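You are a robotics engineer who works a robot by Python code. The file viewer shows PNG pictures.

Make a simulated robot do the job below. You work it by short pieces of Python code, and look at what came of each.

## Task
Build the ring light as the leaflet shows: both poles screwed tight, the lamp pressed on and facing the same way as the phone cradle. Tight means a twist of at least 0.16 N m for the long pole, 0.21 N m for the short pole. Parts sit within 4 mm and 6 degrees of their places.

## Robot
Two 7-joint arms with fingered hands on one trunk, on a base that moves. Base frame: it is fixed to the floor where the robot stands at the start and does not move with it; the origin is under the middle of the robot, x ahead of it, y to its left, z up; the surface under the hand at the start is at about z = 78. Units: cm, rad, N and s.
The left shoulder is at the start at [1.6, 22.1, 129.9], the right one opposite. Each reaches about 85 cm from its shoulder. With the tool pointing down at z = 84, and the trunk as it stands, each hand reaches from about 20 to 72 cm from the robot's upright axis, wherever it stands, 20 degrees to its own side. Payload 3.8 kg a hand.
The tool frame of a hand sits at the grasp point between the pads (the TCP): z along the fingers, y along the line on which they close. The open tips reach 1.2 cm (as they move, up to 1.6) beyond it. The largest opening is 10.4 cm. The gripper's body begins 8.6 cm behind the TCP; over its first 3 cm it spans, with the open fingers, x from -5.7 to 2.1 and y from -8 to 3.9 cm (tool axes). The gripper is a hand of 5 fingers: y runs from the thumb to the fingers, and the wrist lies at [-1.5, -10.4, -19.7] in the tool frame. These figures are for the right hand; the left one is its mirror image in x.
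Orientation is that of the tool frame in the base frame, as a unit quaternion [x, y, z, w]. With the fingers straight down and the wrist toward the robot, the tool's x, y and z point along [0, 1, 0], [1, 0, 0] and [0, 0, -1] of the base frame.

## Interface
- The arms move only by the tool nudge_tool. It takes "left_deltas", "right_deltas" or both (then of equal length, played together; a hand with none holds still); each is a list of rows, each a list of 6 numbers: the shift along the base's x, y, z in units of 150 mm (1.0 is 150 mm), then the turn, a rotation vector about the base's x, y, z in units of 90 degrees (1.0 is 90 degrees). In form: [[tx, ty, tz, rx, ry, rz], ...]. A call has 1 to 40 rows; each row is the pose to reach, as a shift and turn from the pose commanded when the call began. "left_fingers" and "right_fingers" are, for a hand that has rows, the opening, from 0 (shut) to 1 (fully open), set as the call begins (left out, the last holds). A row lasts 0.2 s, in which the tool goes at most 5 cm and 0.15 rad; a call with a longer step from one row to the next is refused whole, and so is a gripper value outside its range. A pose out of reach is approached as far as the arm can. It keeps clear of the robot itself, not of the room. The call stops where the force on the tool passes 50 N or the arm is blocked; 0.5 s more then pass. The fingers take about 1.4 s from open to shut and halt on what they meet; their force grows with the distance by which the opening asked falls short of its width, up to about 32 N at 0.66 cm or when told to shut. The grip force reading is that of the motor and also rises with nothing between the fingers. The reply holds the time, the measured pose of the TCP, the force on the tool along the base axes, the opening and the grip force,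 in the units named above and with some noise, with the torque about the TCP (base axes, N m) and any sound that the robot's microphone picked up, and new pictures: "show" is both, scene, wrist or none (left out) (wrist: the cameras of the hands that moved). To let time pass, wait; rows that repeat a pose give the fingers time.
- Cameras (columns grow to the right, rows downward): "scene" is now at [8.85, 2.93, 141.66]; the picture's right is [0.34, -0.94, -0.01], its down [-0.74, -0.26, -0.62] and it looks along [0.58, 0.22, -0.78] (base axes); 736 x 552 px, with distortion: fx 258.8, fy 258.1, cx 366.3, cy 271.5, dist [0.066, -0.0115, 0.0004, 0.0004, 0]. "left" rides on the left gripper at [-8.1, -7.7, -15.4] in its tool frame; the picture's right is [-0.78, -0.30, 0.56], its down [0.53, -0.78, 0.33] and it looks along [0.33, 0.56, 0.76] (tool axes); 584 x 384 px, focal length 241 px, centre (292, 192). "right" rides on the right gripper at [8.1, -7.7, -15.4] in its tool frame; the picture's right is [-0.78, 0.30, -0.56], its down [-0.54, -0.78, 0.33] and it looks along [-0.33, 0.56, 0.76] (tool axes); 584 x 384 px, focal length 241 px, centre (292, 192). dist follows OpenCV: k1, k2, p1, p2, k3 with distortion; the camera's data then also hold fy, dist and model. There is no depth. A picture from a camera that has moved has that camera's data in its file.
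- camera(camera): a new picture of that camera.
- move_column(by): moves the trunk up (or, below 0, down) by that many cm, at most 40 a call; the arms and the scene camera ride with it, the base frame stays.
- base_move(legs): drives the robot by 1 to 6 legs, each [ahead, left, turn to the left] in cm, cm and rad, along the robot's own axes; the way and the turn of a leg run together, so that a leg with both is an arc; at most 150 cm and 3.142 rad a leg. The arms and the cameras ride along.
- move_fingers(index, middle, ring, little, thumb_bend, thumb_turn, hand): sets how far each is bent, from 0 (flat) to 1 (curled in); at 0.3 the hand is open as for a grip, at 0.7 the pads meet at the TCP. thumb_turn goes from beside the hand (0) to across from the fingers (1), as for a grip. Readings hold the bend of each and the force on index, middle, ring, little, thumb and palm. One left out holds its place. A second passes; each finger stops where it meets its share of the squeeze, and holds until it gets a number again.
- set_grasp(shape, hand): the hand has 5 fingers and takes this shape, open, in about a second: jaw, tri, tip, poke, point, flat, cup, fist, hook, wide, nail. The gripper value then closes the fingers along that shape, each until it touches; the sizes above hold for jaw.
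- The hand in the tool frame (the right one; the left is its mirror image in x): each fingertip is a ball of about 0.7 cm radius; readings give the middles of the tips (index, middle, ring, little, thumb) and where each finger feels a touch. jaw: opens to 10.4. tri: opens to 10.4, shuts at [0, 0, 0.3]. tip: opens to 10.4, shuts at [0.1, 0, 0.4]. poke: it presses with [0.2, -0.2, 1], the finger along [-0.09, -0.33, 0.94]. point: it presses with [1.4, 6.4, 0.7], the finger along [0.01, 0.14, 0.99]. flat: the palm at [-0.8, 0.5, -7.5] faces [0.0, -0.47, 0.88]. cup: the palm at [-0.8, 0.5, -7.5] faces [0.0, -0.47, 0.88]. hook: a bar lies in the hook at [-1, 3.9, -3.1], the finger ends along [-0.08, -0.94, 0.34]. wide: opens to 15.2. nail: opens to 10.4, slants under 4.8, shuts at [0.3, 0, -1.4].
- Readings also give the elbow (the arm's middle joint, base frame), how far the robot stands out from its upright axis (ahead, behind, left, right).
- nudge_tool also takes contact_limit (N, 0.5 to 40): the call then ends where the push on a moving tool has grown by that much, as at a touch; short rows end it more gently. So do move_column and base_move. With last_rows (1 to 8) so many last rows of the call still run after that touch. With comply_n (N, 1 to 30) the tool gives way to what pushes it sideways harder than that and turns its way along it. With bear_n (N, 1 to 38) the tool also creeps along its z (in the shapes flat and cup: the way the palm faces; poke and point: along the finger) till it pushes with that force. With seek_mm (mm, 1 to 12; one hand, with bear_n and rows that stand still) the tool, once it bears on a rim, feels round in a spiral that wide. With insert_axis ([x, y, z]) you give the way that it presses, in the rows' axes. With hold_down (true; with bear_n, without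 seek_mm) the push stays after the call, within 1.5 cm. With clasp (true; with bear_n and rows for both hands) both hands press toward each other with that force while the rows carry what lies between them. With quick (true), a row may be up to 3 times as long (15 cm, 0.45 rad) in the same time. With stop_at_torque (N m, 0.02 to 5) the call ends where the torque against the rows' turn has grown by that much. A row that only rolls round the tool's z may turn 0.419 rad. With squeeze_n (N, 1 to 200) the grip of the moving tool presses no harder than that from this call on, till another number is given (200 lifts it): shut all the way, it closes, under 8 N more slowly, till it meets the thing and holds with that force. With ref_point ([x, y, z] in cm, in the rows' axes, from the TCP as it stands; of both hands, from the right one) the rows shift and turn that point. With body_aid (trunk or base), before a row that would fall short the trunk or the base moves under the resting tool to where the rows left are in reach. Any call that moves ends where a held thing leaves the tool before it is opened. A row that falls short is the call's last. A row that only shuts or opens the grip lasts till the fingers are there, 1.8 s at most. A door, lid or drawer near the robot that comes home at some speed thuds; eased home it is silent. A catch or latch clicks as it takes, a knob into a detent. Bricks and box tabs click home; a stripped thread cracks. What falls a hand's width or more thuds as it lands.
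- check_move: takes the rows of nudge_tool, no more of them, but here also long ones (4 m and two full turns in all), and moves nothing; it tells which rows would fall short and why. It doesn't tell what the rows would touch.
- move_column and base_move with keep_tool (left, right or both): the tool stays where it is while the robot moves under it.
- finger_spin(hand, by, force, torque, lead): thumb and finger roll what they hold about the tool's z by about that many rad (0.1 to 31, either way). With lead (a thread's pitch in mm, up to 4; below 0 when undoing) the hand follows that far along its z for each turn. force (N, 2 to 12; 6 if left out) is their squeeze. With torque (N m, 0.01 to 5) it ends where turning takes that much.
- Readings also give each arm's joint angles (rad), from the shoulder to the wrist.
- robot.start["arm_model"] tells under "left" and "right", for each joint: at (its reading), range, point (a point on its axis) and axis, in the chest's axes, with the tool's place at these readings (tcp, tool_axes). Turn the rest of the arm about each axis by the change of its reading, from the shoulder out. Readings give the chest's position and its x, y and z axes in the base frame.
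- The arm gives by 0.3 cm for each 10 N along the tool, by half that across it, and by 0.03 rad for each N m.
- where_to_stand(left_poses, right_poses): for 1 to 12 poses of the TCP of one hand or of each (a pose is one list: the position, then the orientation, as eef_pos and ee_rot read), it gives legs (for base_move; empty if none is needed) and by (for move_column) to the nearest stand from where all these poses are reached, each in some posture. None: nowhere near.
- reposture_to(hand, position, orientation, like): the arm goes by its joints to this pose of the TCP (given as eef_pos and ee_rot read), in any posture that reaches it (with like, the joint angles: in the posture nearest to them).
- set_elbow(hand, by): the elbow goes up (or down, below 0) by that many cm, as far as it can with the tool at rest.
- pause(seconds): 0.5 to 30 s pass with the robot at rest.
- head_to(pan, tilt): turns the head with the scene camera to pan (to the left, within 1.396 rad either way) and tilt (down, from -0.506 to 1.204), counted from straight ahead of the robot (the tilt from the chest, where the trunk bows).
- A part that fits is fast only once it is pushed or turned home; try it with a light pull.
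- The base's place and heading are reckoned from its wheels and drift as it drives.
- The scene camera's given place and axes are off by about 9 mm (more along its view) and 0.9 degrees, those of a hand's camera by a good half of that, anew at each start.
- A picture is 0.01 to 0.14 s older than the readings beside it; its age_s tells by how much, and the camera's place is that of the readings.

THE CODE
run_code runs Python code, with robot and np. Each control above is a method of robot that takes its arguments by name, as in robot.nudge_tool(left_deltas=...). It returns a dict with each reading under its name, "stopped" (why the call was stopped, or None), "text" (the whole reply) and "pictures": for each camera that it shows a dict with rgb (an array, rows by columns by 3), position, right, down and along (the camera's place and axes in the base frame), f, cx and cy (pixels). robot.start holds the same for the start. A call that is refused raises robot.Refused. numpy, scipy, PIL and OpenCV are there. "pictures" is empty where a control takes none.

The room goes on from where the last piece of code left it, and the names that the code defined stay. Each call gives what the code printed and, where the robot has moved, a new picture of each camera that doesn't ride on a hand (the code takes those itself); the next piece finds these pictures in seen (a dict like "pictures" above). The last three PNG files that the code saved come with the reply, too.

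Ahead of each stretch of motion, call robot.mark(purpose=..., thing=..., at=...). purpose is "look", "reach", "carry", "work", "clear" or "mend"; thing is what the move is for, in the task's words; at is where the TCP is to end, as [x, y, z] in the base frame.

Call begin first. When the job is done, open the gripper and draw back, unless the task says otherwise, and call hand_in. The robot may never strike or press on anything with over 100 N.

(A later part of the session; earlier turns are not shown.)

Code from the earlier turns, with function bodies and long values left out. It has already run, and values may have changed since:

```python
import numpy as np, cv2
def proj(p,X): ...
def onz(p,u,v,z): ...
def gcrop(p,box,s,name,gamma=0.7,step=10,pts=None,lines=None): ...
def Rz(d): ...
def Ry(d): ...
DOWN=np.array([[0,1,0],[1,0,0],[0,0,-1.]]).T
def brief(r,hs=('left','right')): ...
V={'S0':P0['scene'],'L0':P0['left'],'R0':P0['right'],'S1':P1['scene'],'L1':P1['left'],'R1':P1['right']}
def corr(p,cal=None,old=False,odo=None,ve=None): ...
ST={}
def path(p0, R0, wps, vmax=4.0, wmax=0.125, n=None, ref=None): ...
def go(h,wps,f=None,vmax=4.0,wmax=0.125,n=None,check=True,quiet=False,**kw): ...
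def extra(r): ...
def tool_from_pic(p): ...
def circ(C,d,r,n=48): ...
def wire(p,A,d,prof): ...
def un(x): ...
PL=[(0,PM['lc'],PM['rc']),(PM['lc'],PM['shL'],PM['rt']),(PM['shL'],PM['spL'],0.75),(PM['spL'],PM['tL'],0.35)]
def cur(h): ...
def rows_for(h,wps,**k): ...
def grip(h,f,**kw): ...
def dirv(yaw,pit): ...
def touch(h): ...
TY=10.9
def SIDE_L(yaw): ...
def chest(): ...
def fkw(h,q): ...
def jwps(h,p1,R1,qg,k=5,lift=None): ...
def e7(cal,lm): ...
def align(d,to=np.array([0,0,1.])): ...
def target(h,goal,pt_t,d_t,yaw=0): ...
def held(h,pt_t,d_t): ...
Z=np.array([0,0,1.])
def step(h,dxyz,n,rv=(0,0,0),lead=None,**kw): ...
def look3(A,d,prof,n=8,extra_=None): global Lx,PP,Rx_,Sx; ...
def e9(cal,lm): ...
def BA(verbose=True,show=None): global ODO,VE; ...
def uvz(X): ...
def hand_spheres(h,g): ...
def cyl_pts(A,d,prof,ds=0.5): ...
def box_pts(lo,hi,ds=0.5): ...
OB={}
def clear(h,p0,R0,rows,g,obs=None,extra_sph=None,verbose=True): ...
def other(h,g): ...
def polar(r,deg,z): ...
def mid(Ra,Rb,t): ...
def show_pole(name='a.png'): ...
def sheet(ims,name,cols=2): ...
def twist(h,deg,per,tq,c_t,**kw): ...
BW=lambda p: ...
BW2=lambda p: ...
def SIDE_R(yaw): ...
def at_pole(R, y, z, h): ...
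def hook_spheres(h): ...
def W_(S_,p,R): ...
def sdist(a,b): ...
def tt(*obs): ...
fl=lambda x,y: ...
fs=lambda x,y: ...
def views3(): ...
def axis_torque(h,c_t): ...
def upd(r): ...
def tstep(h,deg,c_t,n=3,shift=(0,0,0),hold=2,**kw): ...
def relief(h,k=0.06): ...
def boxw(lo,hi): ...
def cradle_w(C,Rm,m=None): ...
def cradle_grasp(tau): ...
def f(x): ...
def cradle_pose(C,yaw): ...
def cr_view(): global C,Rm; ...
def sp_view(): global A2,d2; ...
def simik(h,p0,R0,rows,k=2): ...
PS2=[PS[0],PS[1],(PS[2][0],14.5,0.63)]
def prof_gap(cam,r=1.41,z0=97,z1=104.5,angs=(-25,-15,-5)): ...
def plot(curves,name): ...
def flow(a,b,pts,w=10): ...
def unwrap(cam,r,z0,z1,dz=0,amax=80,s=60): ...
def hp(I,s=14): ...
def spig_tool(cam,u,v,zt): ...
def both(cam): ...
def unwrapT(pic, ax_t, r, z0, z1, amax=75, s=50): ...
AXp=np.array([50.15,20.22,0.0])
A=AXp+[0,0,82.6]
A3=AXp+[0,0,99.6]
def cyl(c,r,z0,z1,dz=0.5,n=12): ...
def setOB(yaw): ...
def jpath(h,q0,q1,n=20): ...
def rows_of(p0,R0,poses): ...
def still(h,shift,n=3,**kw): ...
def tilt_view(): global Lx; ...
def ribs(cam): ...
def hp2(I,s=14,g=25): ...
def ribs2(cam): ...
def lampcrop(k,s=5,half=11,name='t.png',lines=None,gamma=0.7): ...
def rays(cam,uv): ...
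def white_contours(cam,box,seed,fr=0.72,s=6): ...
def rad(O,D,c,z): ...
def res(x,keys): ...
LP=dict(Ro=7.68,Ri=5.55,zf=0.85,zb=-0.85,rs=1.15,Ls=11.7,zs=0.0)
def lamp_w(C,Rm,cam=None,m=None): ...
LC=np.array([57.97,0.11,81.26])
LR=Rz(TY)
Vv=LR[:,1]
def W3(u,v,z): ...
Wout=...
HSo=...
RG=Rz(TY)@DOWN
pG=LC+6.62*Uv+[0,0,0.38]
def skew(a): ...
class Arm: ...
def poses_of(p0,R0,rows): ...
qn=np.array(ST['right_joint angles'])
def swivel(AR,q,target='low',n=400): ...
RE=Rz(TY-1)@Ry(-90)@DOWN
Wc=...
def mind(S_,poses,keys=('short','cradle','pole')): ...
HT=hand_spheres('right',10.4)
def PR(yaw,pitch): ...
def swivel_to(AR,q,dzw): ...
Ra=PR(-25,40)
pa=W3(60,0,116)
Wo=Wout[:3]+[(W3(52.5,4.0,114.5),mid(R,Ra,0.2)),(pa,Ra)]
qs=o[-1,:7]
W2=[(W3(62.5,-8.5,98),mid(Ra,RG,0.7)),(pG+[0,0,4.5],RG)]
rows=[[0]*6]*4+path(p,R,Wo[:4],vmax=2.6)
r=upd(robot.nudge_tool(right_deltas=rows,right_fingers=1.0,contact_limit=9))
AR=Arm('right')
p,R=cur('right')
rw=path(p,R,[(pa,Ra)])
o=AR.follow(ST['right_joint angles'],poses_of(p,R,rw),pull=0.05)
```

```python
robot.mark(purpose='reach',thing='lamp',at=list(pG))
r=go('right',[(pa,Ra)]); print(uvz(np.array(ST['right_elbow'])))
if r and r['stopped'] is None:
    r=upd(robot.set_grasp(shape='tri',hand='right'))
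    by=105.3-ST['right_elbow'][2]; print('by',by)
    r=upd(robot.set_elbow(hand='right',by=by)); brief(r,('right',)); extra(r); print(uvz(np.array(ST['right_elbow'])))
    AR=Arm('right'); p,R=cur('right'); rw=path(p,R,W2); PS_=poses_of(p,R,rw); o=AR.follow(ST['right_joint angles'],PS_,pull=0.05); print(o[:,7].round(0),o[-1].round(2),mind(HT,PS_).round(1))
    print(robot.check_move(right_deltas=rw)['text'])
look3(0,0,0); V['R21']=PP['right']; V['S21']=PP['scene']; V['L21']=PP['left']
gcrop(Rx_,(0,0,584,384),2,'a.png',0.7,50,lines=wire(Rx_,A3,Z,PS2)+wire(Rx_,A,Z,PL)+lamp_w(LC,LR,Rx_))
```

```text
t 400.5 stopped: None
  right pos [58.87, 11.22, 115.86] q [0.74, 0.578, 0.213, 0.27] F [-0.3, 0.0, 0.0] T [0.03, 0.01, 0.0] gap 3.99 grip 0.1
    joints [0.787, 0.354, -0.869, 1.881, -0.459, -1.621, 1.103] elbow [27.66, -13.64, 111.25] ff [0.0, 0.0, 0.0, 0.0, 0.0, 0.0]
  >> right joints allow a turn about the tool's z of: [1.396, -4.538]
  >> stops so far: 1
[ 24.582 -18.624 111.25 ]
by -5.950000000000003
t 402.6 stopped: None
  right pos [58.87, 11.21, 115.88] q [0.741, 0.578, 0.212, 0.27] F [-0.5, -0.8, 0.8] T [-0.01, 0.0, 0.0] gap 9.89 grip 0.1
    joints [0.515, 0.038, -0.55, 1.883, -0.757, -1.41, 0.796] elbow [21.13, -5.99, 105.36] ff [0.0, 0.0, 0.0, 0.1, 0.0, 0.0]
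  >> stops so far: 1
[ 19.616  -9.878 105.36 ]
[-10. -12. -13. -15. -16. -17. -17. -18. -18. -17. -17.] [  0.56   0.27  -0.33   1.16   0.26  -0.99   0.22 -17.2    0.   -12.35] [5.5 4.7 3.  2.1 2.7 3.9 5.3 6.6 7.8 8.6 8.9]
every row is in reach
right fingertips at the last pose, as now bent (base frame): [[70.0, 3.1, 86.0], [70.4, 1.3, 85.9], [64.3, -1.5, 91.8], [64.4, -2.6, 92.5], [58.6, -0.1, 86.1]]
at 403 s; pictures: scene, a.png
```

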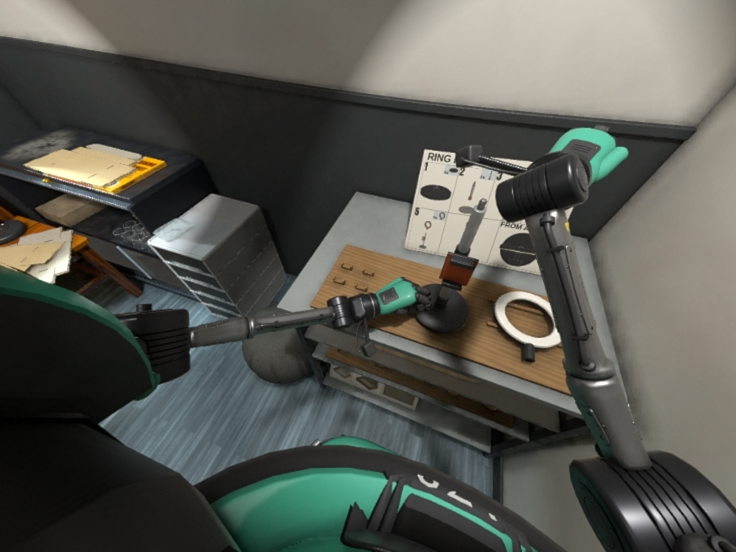

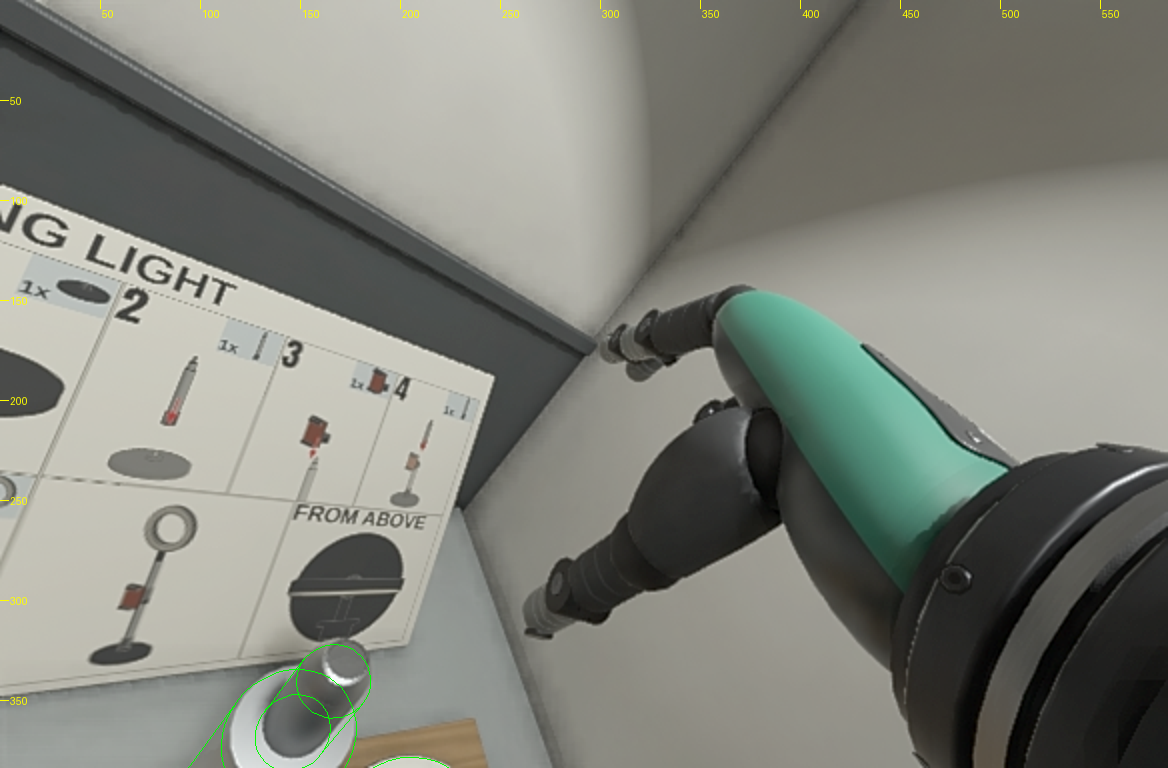

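```python
W2=[(W3(61,-6.5,112),mid(Ra,RG,0.2)),(W3(63,-10,97),mid(Ra,RG,0.75)),(pG+[0,0,4.0],RG)]
rw=path(p,R,W2); PS_=poses_of(p,R,rw); o=AR.follow(ST['right_joint angles'],PS_,pull=0.05); cl=mind(HT,PS_); print(o[:,7].round(0),o[-1].round(2),cl.round(1))
if o[:,7].min()>-21 and cl.min()>4:
    r=go('right',W2,f=0.46); print(uvz(np.array(ST['right_elbow']))); touch('right')
    look3(0,0,0); V['R22']=PP['right']; V['S22']=PP['scene']; V['L22']=PP['left']
    p,R=tool_from_pic(PP['right']); tp=np.array([p+R@np.array(t) for t in ST['right_fingertips']])
    gcrop(Rx_,(60,100,460,384),2.8,'a.png',0.7,20,lines=lamp_w(LC,LR,Rx_),pts=tp)
    gcrop(Lx,(310,60,490,190),6,'b.png',0.6,10,lines=lamp_w(LC,LR,Lx),pts=tp)
```

```text
[-11. -13. -14. -16. -16. -17. -18. -18. -17. -17. -17.] [  0.56   0.26  -0.32   1.14   0.25  -0.97   0.21 -16.92   0.   -12.35] [6.2 5.8 5.2 4.8 4.8 5.4 6.5 7.4 8.2 8.7 8.9]
t 405.6 stopped: None
  right pos [64.34, 0.89, 85.92] q [0.637, 0.771, 0.0, 0.002] F [-1.0, 0.4, 0.1] T [-0.01, 0.0, -0.01] gap 4.75 grip 0.1
    joints [0.562, 0.293, -0.363, 1.159, 0.279, -0.969, 0.241] elbow [23.63, -13.55, 106.94] ff [0.0, 0.0, 0.1, 0.0, 0.0, 0.0]
  >> right joints allow a turn about the tool's z of: [1.396, -1.047]
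  >> stops so far: 1
[ 20.641 -17.774 106.94 ]
  gap 4.75 grip 0.1 ff [0.0, 0.0, 0.1, 0.0, 0.0, 0.0] 
  tips [[0.87, 3.08, 0.34], [-0.92, 3.1, 0.39], [-2.6, -0.67, -5.55], [-3.71, -0.77, -6.19], [0.02, -3.06, 0.4]] 
  touch None
at 406 s; pictures: scene, a.png, b.png
```

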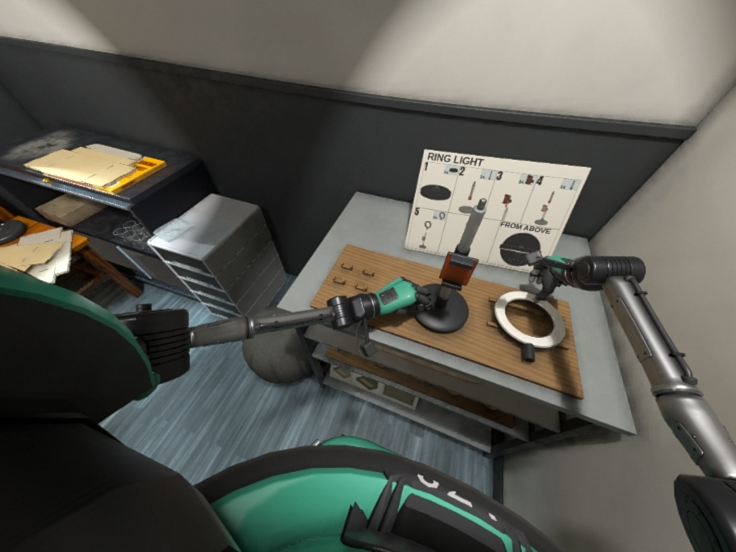

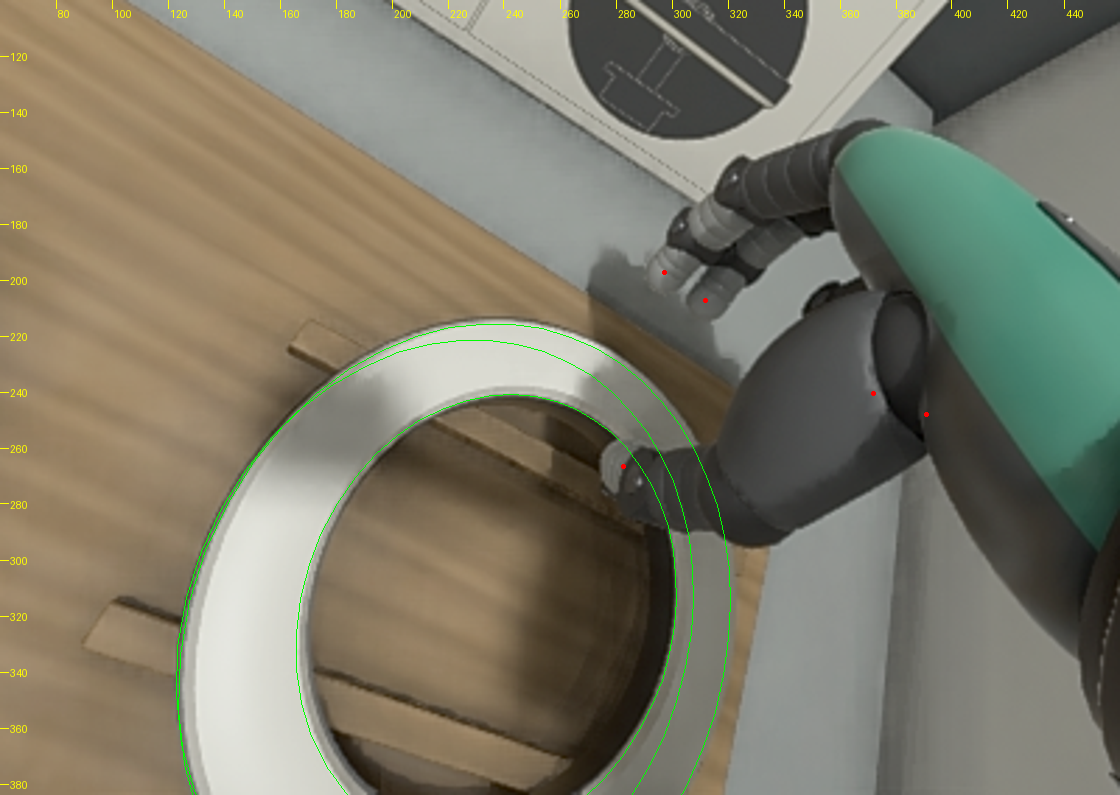

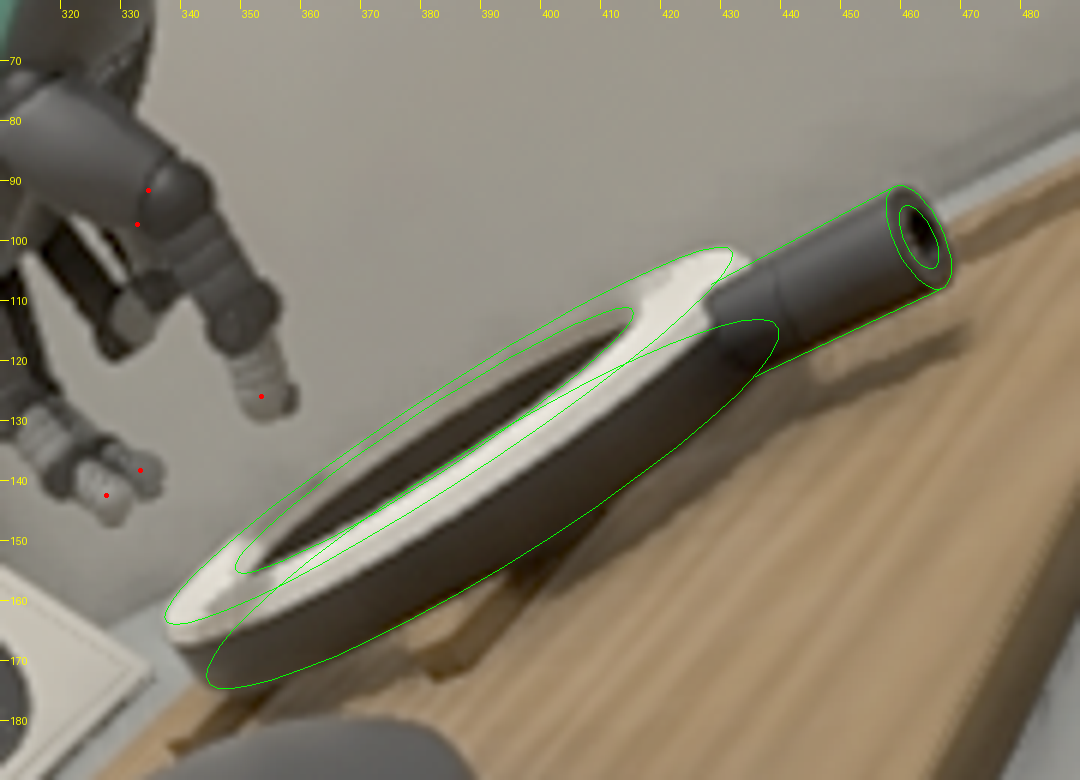

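```python
LP.update(Ro=7.83,Ri=5.42)
print([uvz(onz(Rx_,u,v,80.2)-LC).round(2) for u,v in((171,214),(163.5,224),(240,262))])
r=go('right',[(pG+[0,0,2.2],RG),(pG,RG)],vmax=1.5,contact_limit=6); touch('right')
if r and r['stopped'] is None:
    robot.mark(purpose='reach',thing='lamp',at=list(pG))
    r=still('right',[0,0,0],right_fingers=0,squeeze_n=12)
    look3(0,0,0)
    p,R=tool_from_pic(PP['right']); print(p-pG); tp=np.array([p+R@np.array(t) for t in ST['right_fingertips']])
    gcrop(Rx_,(60,100,460,384),2.8,'a.png',0.7,20,lines=lamp_w(LC,LR,Rx_),pts=tp)
    gcrop(Lx,(310,80,490,200),6,'b.png',0.6,10,lines=lamp_w(LC,LR,Lx),pts=tp)
```

```text
[array([ 4.69,  8.54, -1.06]), array([ 3.68,  8.58, -1.06]), array([ 3.78,  1.3 , -1.06])]
t 407.8 stopped: None
  right pos [64.56, 1.44, 81.64] q [0.637, 0.771, 0.0, 0.002] F [0.2, 0.0, 0.3] T [-0.02, 0.02, -0.06] gap 4.75 grip 0.0
    joints [0.578, 0.25, -0.379, 1.002, 0.26, -0.84, 0.23] elbow [23.68, -12.38, 107.29] ff [0.1, 0.0, 0.1, 0.0, 0.0, 0.1]
  >> right joints allow a turn about the tool's z of: [1.047, -0.873]
  >> stops so far: 1
  gap 4.75 grip 0.0 ff [0.1, 0.0, 0.1, 0.0, 0.0, 0.1] 
  tips [[0.87, 3.08, 0.34], [-0.92, 3.1, 0.39], [-2.6, -0.67, -5.55], [-3.71, -0.77, -6.19], [0.02, -3.06, 0.4]] 
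  touch None
F [0.03, -0.05, 0.11] T [0.0, 0.0, 0.0] otherF [-0.13, 0.83, 14.45] None
  gap 1.88 grip 8.2 ff [3.8, 4.7, 0.0, 0.0, 8.3, 0.1] 
  tips [[0.95, 1.33, 0.4], [-0.87, 1.46, 0.42], [-2.5, -0.7, -6.35], [-3.57, -0.71, -6.86], [-0.02, -1.99, 0.34]] 
  touch [[0.7, 0.87, 0.38], [-0.84, 1.0, 0.37], None, None, [0.08, -1.43, 0.25]]
[0.098 0.216 0.114]
at 410 s; pictures: scene, a.png, b.png
```

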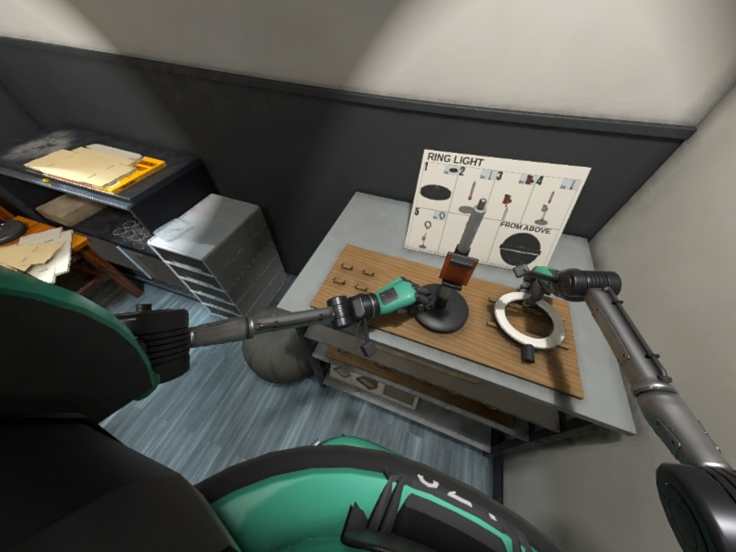

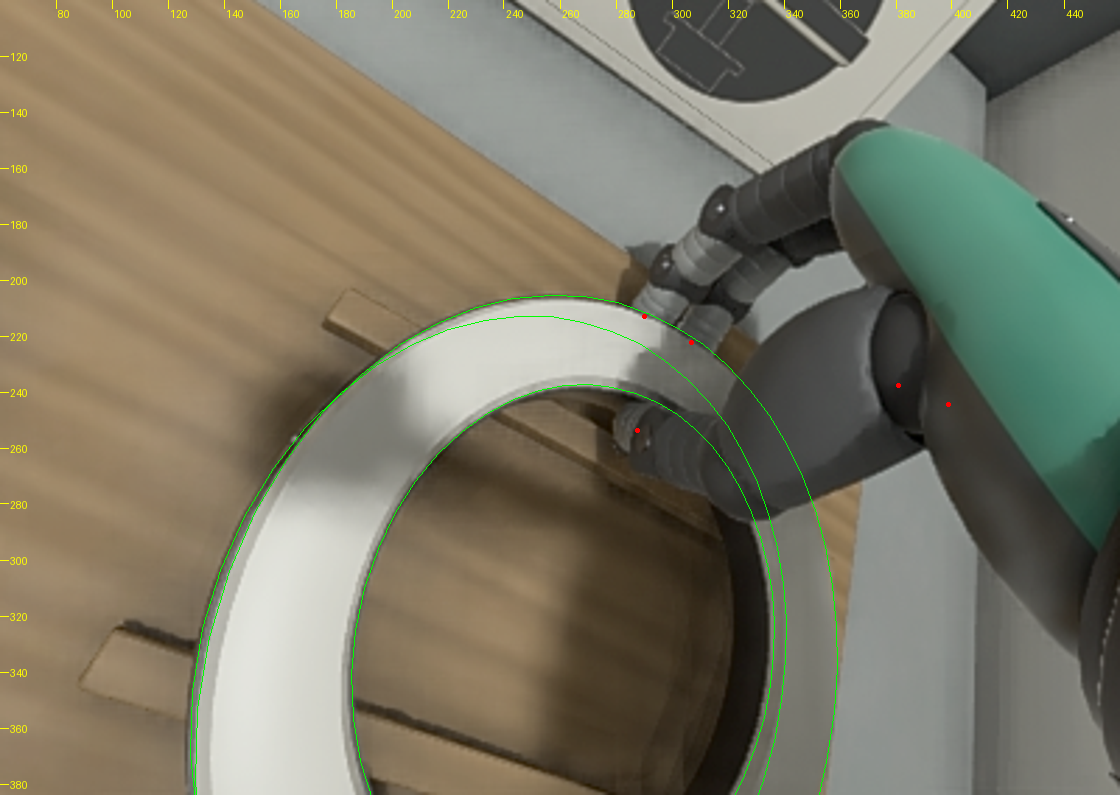

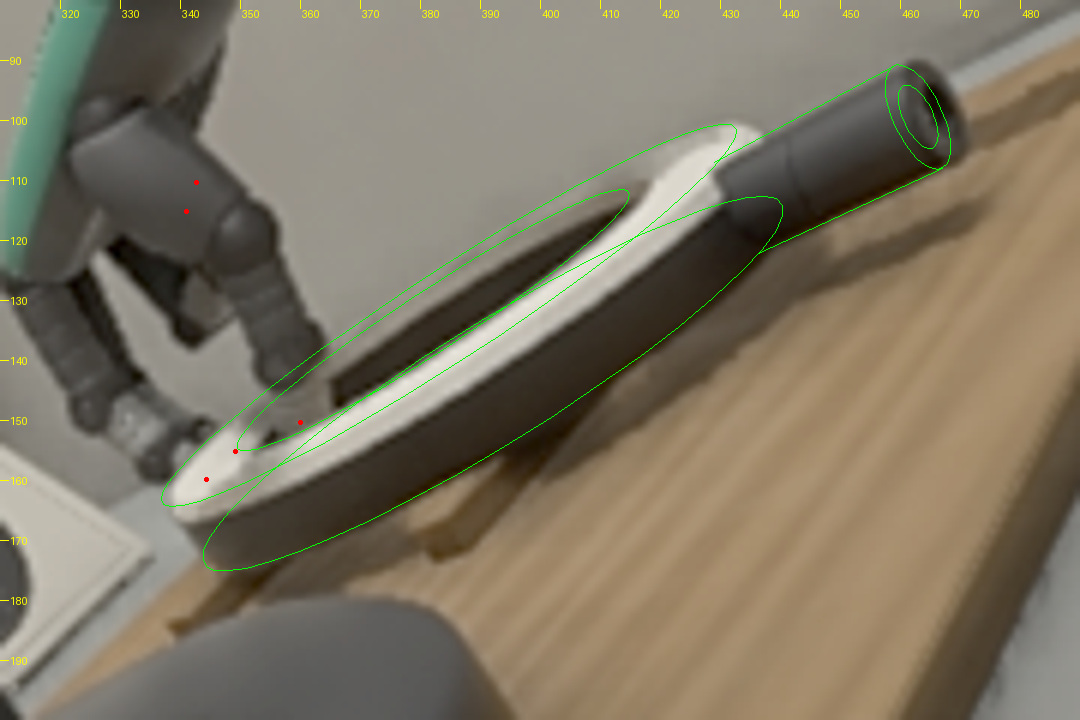

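```python
robot.mark(purpose='carry',thing='lamp',at=list(AXp+[0,0,130.9]))
rows=[[0]*6]*3+[[0,0,z/15,0,0,0] for z in(0.4,1.0,1.8,2.7,3.5,4.0,4.0,4.0)]
r=upd(robot.nudge_tool(right_deltas=rows,right_fingers=0,squeeze_n=24)); brief(r,('right',)); extra(r); touch('right'); print(r['right_mean force'])
look3(0,0,0); p,R=tool_from_pic(PP['right'])
HC=np.array([0.0,-6.87,0.45]); HR=RG.T@LR   # lamp centre and axes in the tool
def lamp_now(p,R): return p+R@HC,R@HR
gcrop(Rx_,(60,100,460,384),2.8,'a.png',0.7,20,lines=lamp_w(*lamp_now(p,R),Rx_))
gcrop(Lx,(300,50,490,200),6,'b.png',0.6,10,lines=lamp_w(*lamp_now(p,R),Lx))
```

```text
t 412.8 stopped: None
  right pos [64.59, 1.5, 85.52] q [0.636, 0.772, 0.0, 0.0] F [-0.4, 0.5, -1.1] T [0.01, -0.05, -0.01] gap 1.5 grip 24.0
    joints [0.572, 0.281, -0.363, 1.134, 0.278, -0.962, 0.236] elbow [23.45, -13.12, 107.11] ff [11.2, 11.3, 0.0, 0.0, 22.1, 0.0]
  >> right joints allow a turn about the tool's z of: [1.222, -1.047]
  >> stops so far: 1
  gap 1.5 grip 24.0 ff [11.2, 11.3, 0.0, 0.0, 22.1, 0.0] 
  tips [[0.88, 1.32, 0.41], [-0.95, 1.22, 0.3], [-2.5, -0.49, -6.45], [-3.69, -0.61, -7.05], [0.11, -1.92, 0.33]] 
  touch [[0.78, 0.88, 0.4], [-0.81, 0.92, 0.38], None, None, [0.19, -1.53, 0.34]]
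[0.13, 0.06, -1.16]
at 413 s; pictures: scene, a.png, b.png
```

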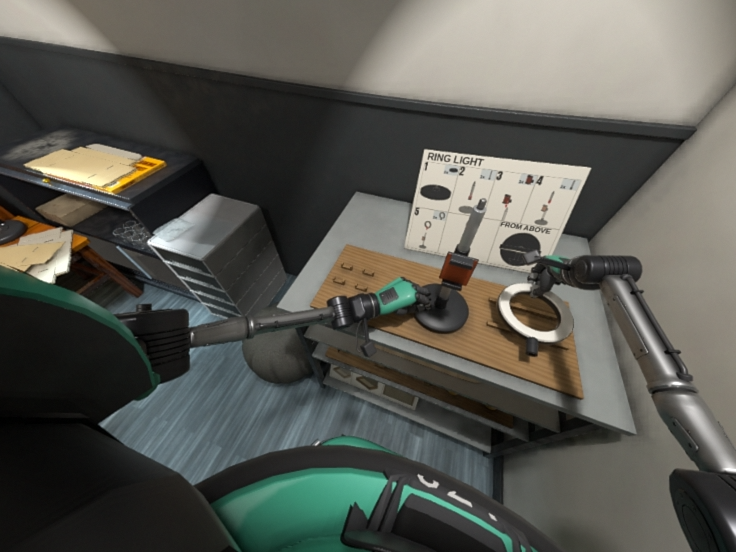

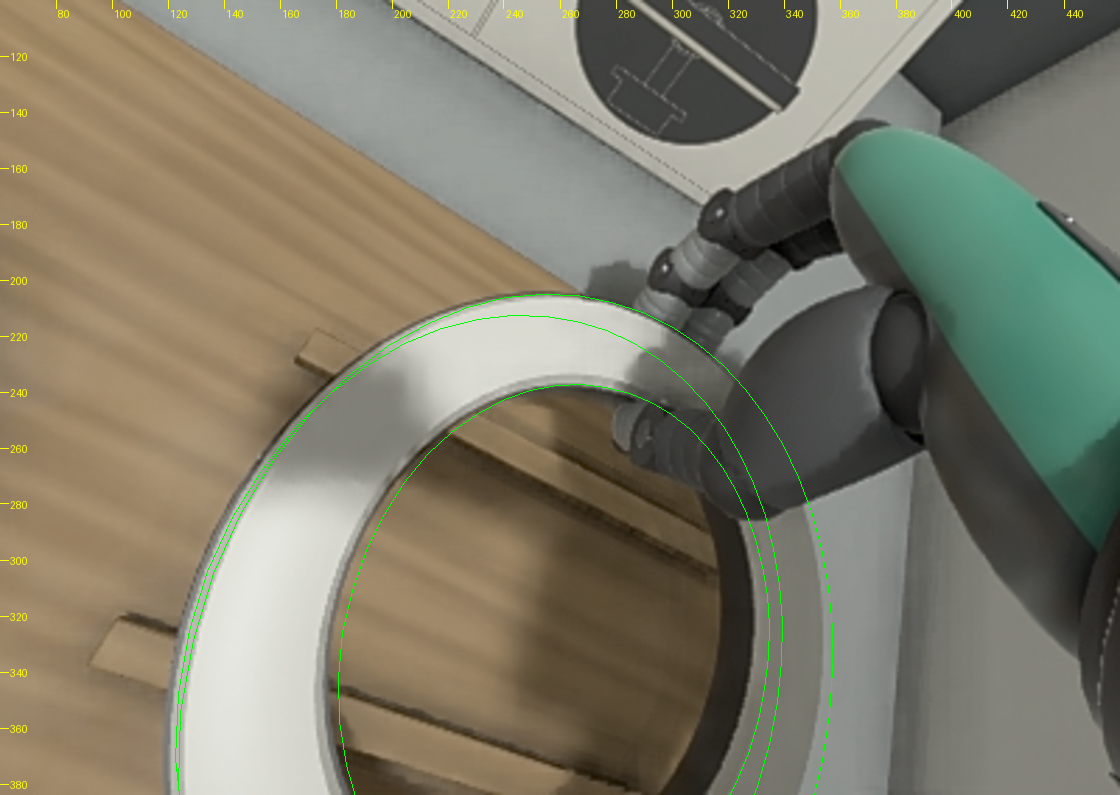

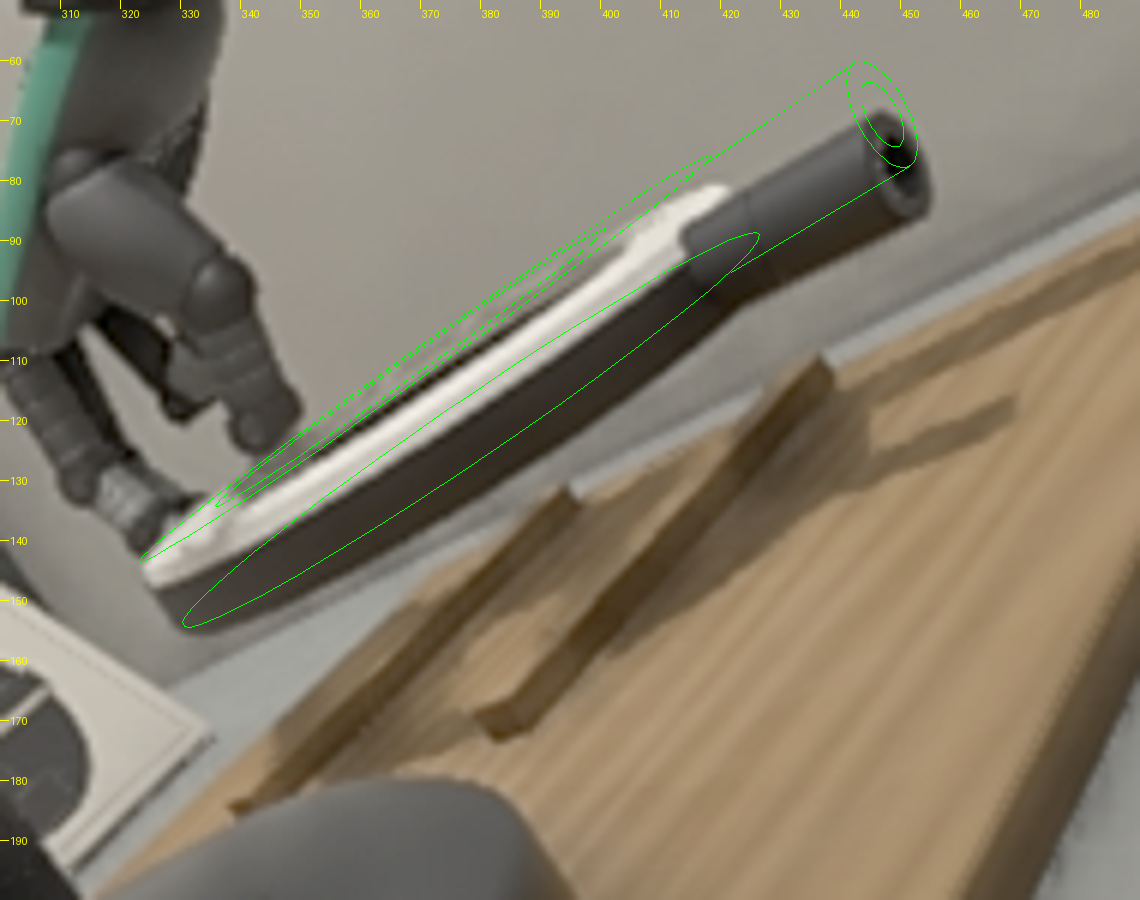

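```python
V['S23']=PP['scene']; V['L23']=PP['left']
Cc=AXp+[0,0,99.65]
gcrop(Sx,(430,240,490,300),15,'a.png',0.6,5,lines=cradle_w(Cc,Rz(TY+89)))
gcrop(Lx,(130,0,270,100),8,'b.png',0.5,10,lines=cradle_w(Cc,Rz(TY+89)))
gcrop(corr(V['R22']),(0,0,584,384),2,'c.png',0.6,50,lines=cradle_w(Cc,Rz(TY+89)))
```

```text
at 413 s; pictures: a.png, b.png, c.png
```

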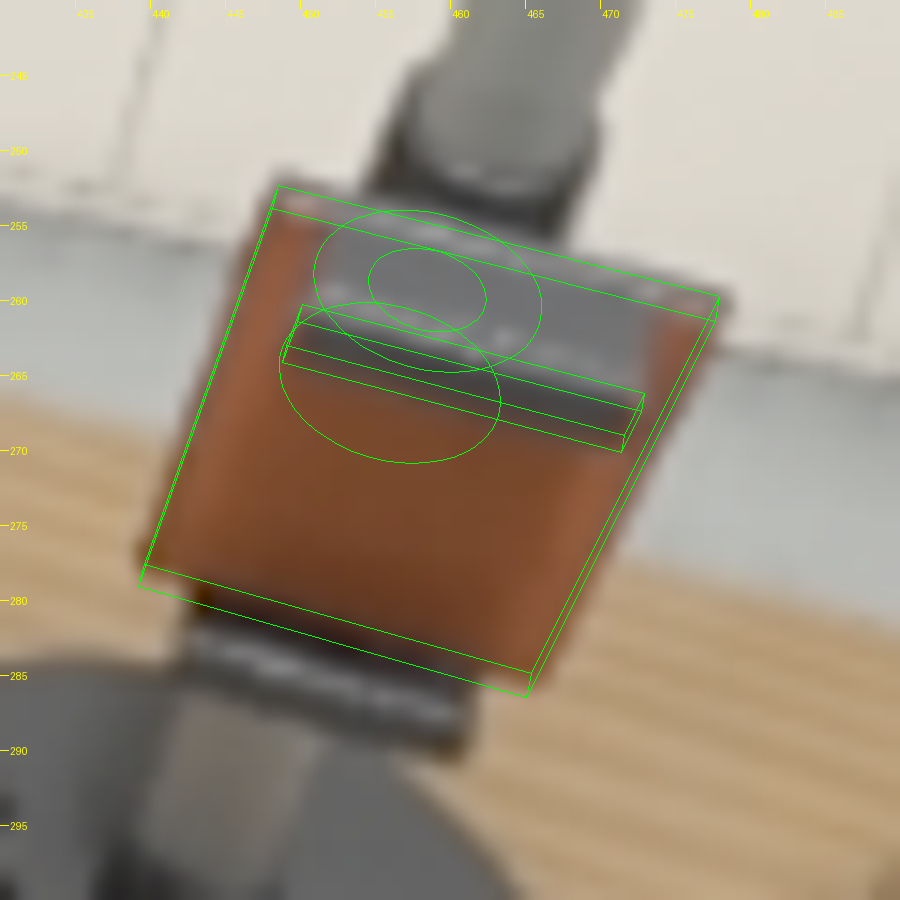

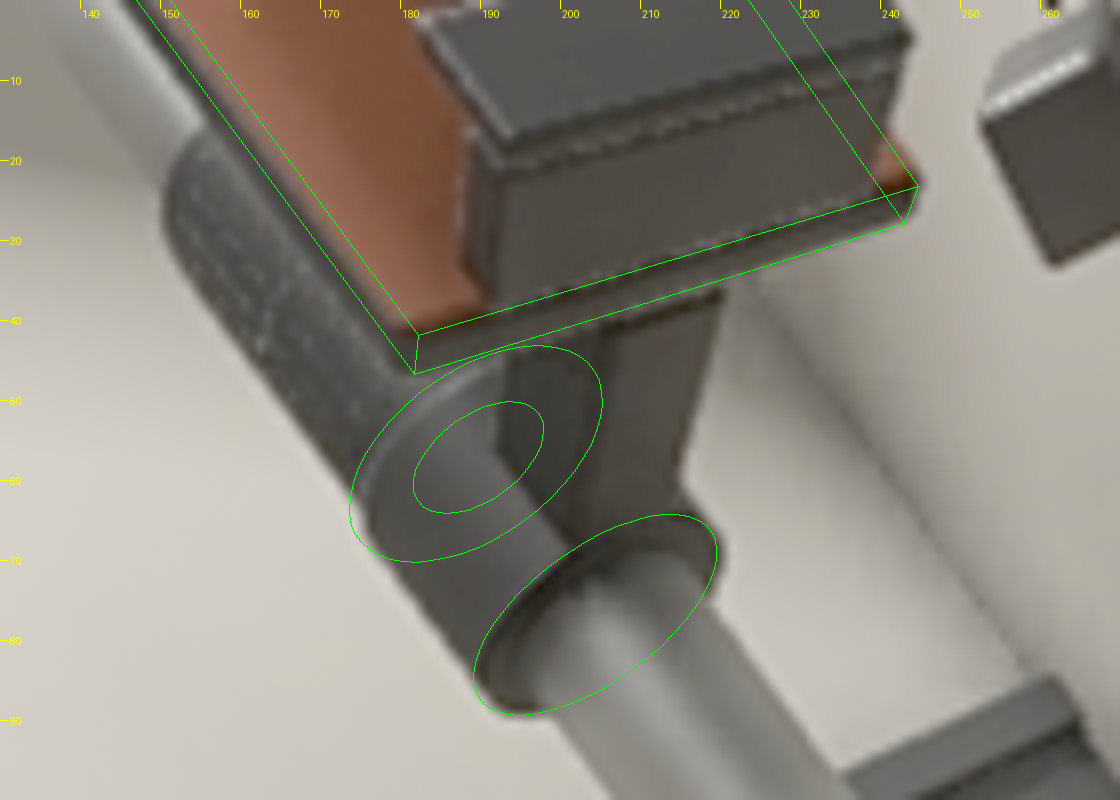

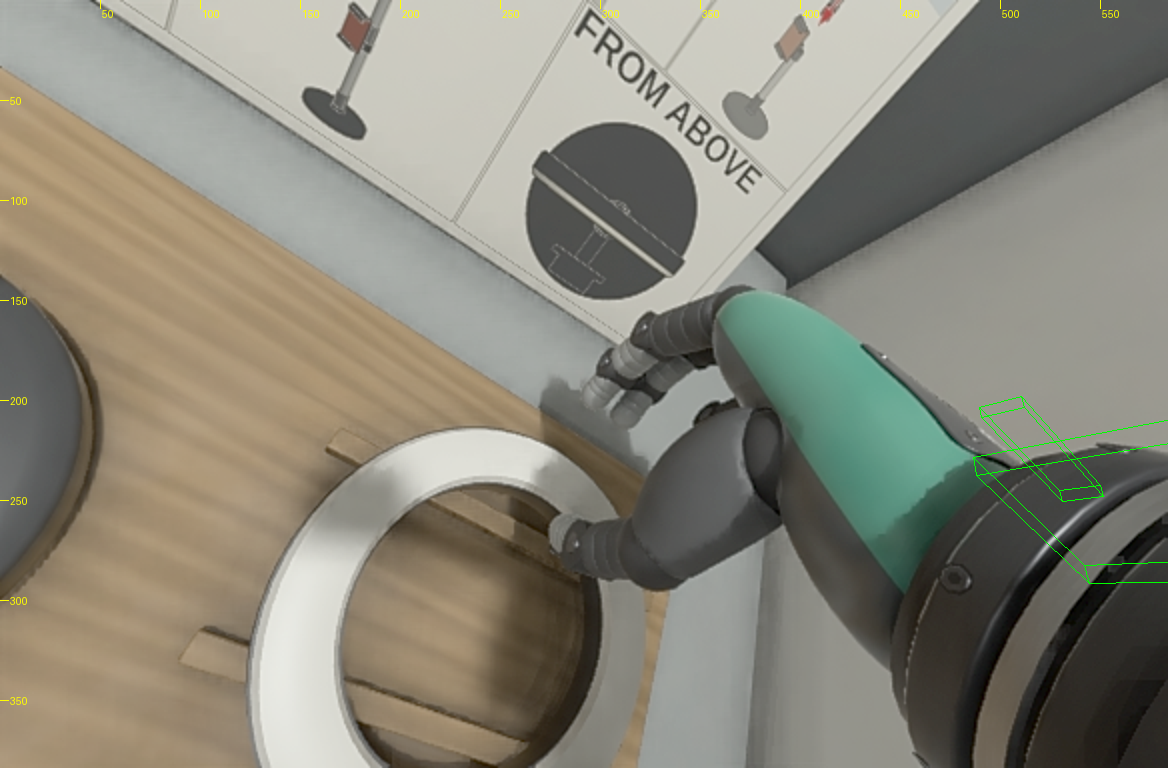

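```python
AR=Arm('right'); AL=Arm('left'); p,R=cur('right'); pL,RL=cur('left')
pH=W3(53.1,2.5,134.3)-0.45*RE[:,2]
Wc=[(W3(62.5,-10.3,101),mid(RG,RE,0.38)),(W3(58.5,-6.5,120),mid(RG,RE,0.82)),(pH,RE)]
rwR=path(p,R,Wc,vmax=3.6); PSr=poses_of(p,R,rwR); o=AR.follow(ST['right_joint angles'],PSr,pull=0.05); print(len(rwR),o[:,7].round(0),o[-1].round(2))
th=np.linspace(0,2*np.pi,24,endpoint=False)
LS=np.array([list(HC+6.62*np.array([np.cos(a),np.sin(a),0]))+[1.6] for a in th]+[list(HC+[0,-y,0.7])+[1.3] for y in(8.5,9.5,10.6)])
print('lamp clr',mind(LS,PSr).round(1),'hand',mind(hand_spheres('right',2),PSr).round(1).min(),'lowest',[round(((LS[:,:3]@b.T+a)[:,2]-LS[:,3]).min(),1) for a,b in PSr][:6])
print(robot.check_move(right_deltas=rwR)['text'])
RV=PR(-80,68); pV=polar(7.5,97,99.5)
WL=[(pL+[0,0,3]+1.0*(polar(1,125,0)-AXp),RL),(polar(8,110,92),mid(RL,RV,0.55)),(pV,RV)]
rwL=path(pL,RL,WL,n=len(rwR)); PSl=poses_of(pL,RL,rwL); ol=AL.follow(ST['left_joint angles'],PSl); print(ol[-1].round(2),ol[:,8].max().round(3),ol[:,5].round(2)); print('left clr',mind(hand_spheres('left',0.3),PSl).round(1))
print(robot.check_move(left_deltas=rwL)['text'])
def simcam(h,p,R):
    c=dict(PP[h]); p0,R0=tool_from_pic(PP[h]); D=R@R0.T
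    c['position']=p+D@(np.array(c['position'])-p0)
    for k in('right','down','along'): c[k]=D@np.array(c[k])
    return corr(c)
cv=simcam('left',pV,RV); mouth=pH+RE@(HC+[0,-11.35,0]); print(uvz(cv['position']),proj(cv,np.array([AXp+[0,0,114.4],AXp+[0,0,116.5],mouth,AXp+[0,0,124],AXp+[0,0,131],AXp+[0,0,100]])).round(0))
# scene line of sight
def los(X,pp,RR,q):
    _,_,P,_=AR.fk(q); S_=hand_spheres('right',2); C=np.vstack([np.c_[S_[:,:3]@RR.T+pp,S_[:,3]],[list(P[5]+t*(P[3]-P[5]))+[4.0] for t in np.linspace(0,1,10)]])
    o_=np.array(Sx['position']); d=(X-o_)/np.linalg.norm(X-o_); w=C[:,:3]-o_; return (np.linalg.norm(w-np.outer(w@d,d),axis=1)-C[:,3]).min().round(1)
print('LOS mouth',los(mouth,pH,RE,o[-1,:7]),'spigot',los(AXp+[0,0,114.4],pH,RE,o[-1,:7]), uvz(Sx['position']))
pF=pH+8*Vv; qF=AR.follow(o[-1,:7],[(pH+k*Vv,RE) for k in(2,4,6,8)])[-1]; print(qF.round(2),'LOS final',los(AXp+[0,0,114.4],pF,RE,qF[:7]),los(AXp+[0,0,116.3],pF,RE,qF[:7]))
```

```text
18 [-18. -19. -20. -20. -21. -20. -20. -19. -18. -16. -14. -11. -10.  -9.  -7.  -5.  -3.  -2.] [ 0.09 -0.26 -0.31  2.25 -0.88 -0.18  0.47 -2.06  0.    1.35]
lamp clr [11.9 11.9 11.8 11.8 11.7 11.5 11.2 10.8 10.4  9.8  9.1  8.2  7.3  6.5  5.9  5.8  6.4  6.4] hand 7.4 lowest [np.float64(83.5), np.float64(84.3), np.float64(85.3), np.float64(86.4), np.float64(87.6), np.float64(89.0)]
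every row is in reach
right fingertips at the last pose, as now bent (base frame): [[51.5, 13.2, 135.5], [51.7, 11.5, 135.5], [45.3, 8.7, 133.7], [45.0, 7.5, 133.6], [51.6, 12.4, 132.3]]
[ 0.86  0.64 -1.34  1.02  0.14  1.21  0.9  48.92  0.   39.93] 0.0 [0.41 0.38 0.35 0.41 0.47 0.54 0.61 0.68 0.74 0.81 0.87 0.92 0.98 1.03 1.09 1.14 1.19 1.21]
left clr [2.5 2.9 3.3 3.5 3.8 4.1 4.4 4.7 4.9 5.1 5.1 4.8 4.4 4.  3.9 4.  4.2 4.2]
every row is in reach
left fingertips at the last pose, as now bent (base frame): [[47.2, 26.4, 99.4], [48.8, 27.0, 99.4], [48.2, 33.2, 100.3], [49.0, 34.3, 100.5], [47.8, 27.5, 98.0]]
[41.415 32.819 97.899] [[257. 112.]
 [249.  98.]
 [287. 114.]
 [223.  54.]
 [201.  16.]
 [319. 218.]]
LOS mouth 0.5 spigot -1.1 [ 11.395  15.75  140.823]
[-0.05 -0.4  -0.42  2.12 -1.11  0.05  0.36  2.06  0.29  7.26] LOS final -0.6 -0.5
at 413 s; pictures: scene
```

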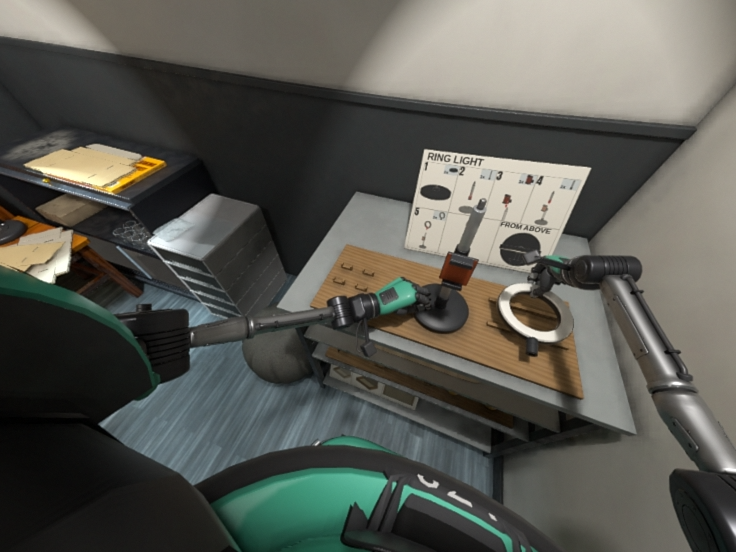

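```python
pH=W3(53.1,1.0,134.3)-0.45*RE[:,2]
Wc=[(W3(62.8,-10.0,101),mid(RG,RE,0.38)),(W3(59,-6.5,120),mid(RG,RE,0.82)),(pH,RE)]
rwR=path(p,R,Wc,vmax=3.3); rwL=path(pL,RL,WL,n=len(rwR)); assert len(rwL)==len(rwR)
o=AR.follow(ST['right_joint angles'],poses_of(p,R,rwR),pull=0.05); print(o[:,7].min())
ck=robot.check_move(right_deltas=rwR,left_deltas=rwL)['text']; print(ck[:60])
if ck.startswith('every row') and o[:,7].min()>-21.5:
    robot.mark(purpose='carry',thing='lamp',at=list(pH))
    r=upd(robot.nudge_tool(right_deltas=rwR,left_deltas=rwL)); brief(r); extra(r); touch('right'); print(uvz(np.array(ST['right_elbow'])))
    look3(0,0,0); p,R=tool_from_pic(PP['right'])
    gcrop(Rx_,(60,100,460,384),2.8,'a.png',0.7,20,lines=lamp_w(*lamp_now(p,R),Rx_))
    gcrop(Lx,(180,0,360,240),4.5,'b.png',0.6,10,lines=lamp_w(*lamp_now(p,R),Lx)+wire(Lx,A3,Z,PS2))
    gcrop(Sx,(450,40,680,260),4.5,'c.png',0.6,10,lines=lamp_w(*lamp_now(p,R),Sx)+wire(Sx,A3,Z,PS2))
```

```text
-20.34803694870714
every row is in reach
left fingertips at the last pose, as n
t 417.6 stopped: None
  left pos [47.79, 27.4, 98.81] q [0.819, 0.151, 0.102, 0.544] F [0.4, 0.5, 0.3] T [-0.01, 0.01, 0.01] gap 0.16 grip 0.0
    joints [0.846, 0.642, -1.335, 1.026, 0.126, 1.201, 0.899] elbow [12.78, 52.33, 113.21] ff [0.0, 0.0, 0.1, 0.0, 0.1, 0.0]
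  right pos [51.68, 10.93, 134.12] q [0.454, 0.541, 0.54, 0.457] F [0.2, -0.4, -1.9] T [-0.04, 0.02, 0.01] gap 1.52 grip 24.0
    joints [0.173, 0.021, -0.353, 2.274, -1.1, -0.374, 0.897] elbow [12.46, -7.71, 101.53] ff [10.8, 10.5, 0.0, 0.0, 23.1, 0.0]
  >> left joints allow a turn about the tool's z of: [6.283, -4.363]
  >> right joints allow a turn about the tool's z of: [0.0, -5.585]
  >> stops so far: 1
  gap 1.52 grip 24.0 ff [10.8, 10.5, 0.0, 0.0, 23.1, 0.0] 
  tips [[0.88, 1.32, 0.41], [-1.05, 1.41, 0.5], [-2.5, -0.49, -6.45], [-3.69, -0.61, -7.05], [0.06, -1.85, 0.34]] 
  touch [[0.82, 0.92, 0.4], [-0.91, 0.89, 0.38], None, None, [-0.03, -1.44, 0.31]]
[ 10.777  -9.927 101.53 ]
at 418 s; pictures: scene, a.png, b.png, c.png
```

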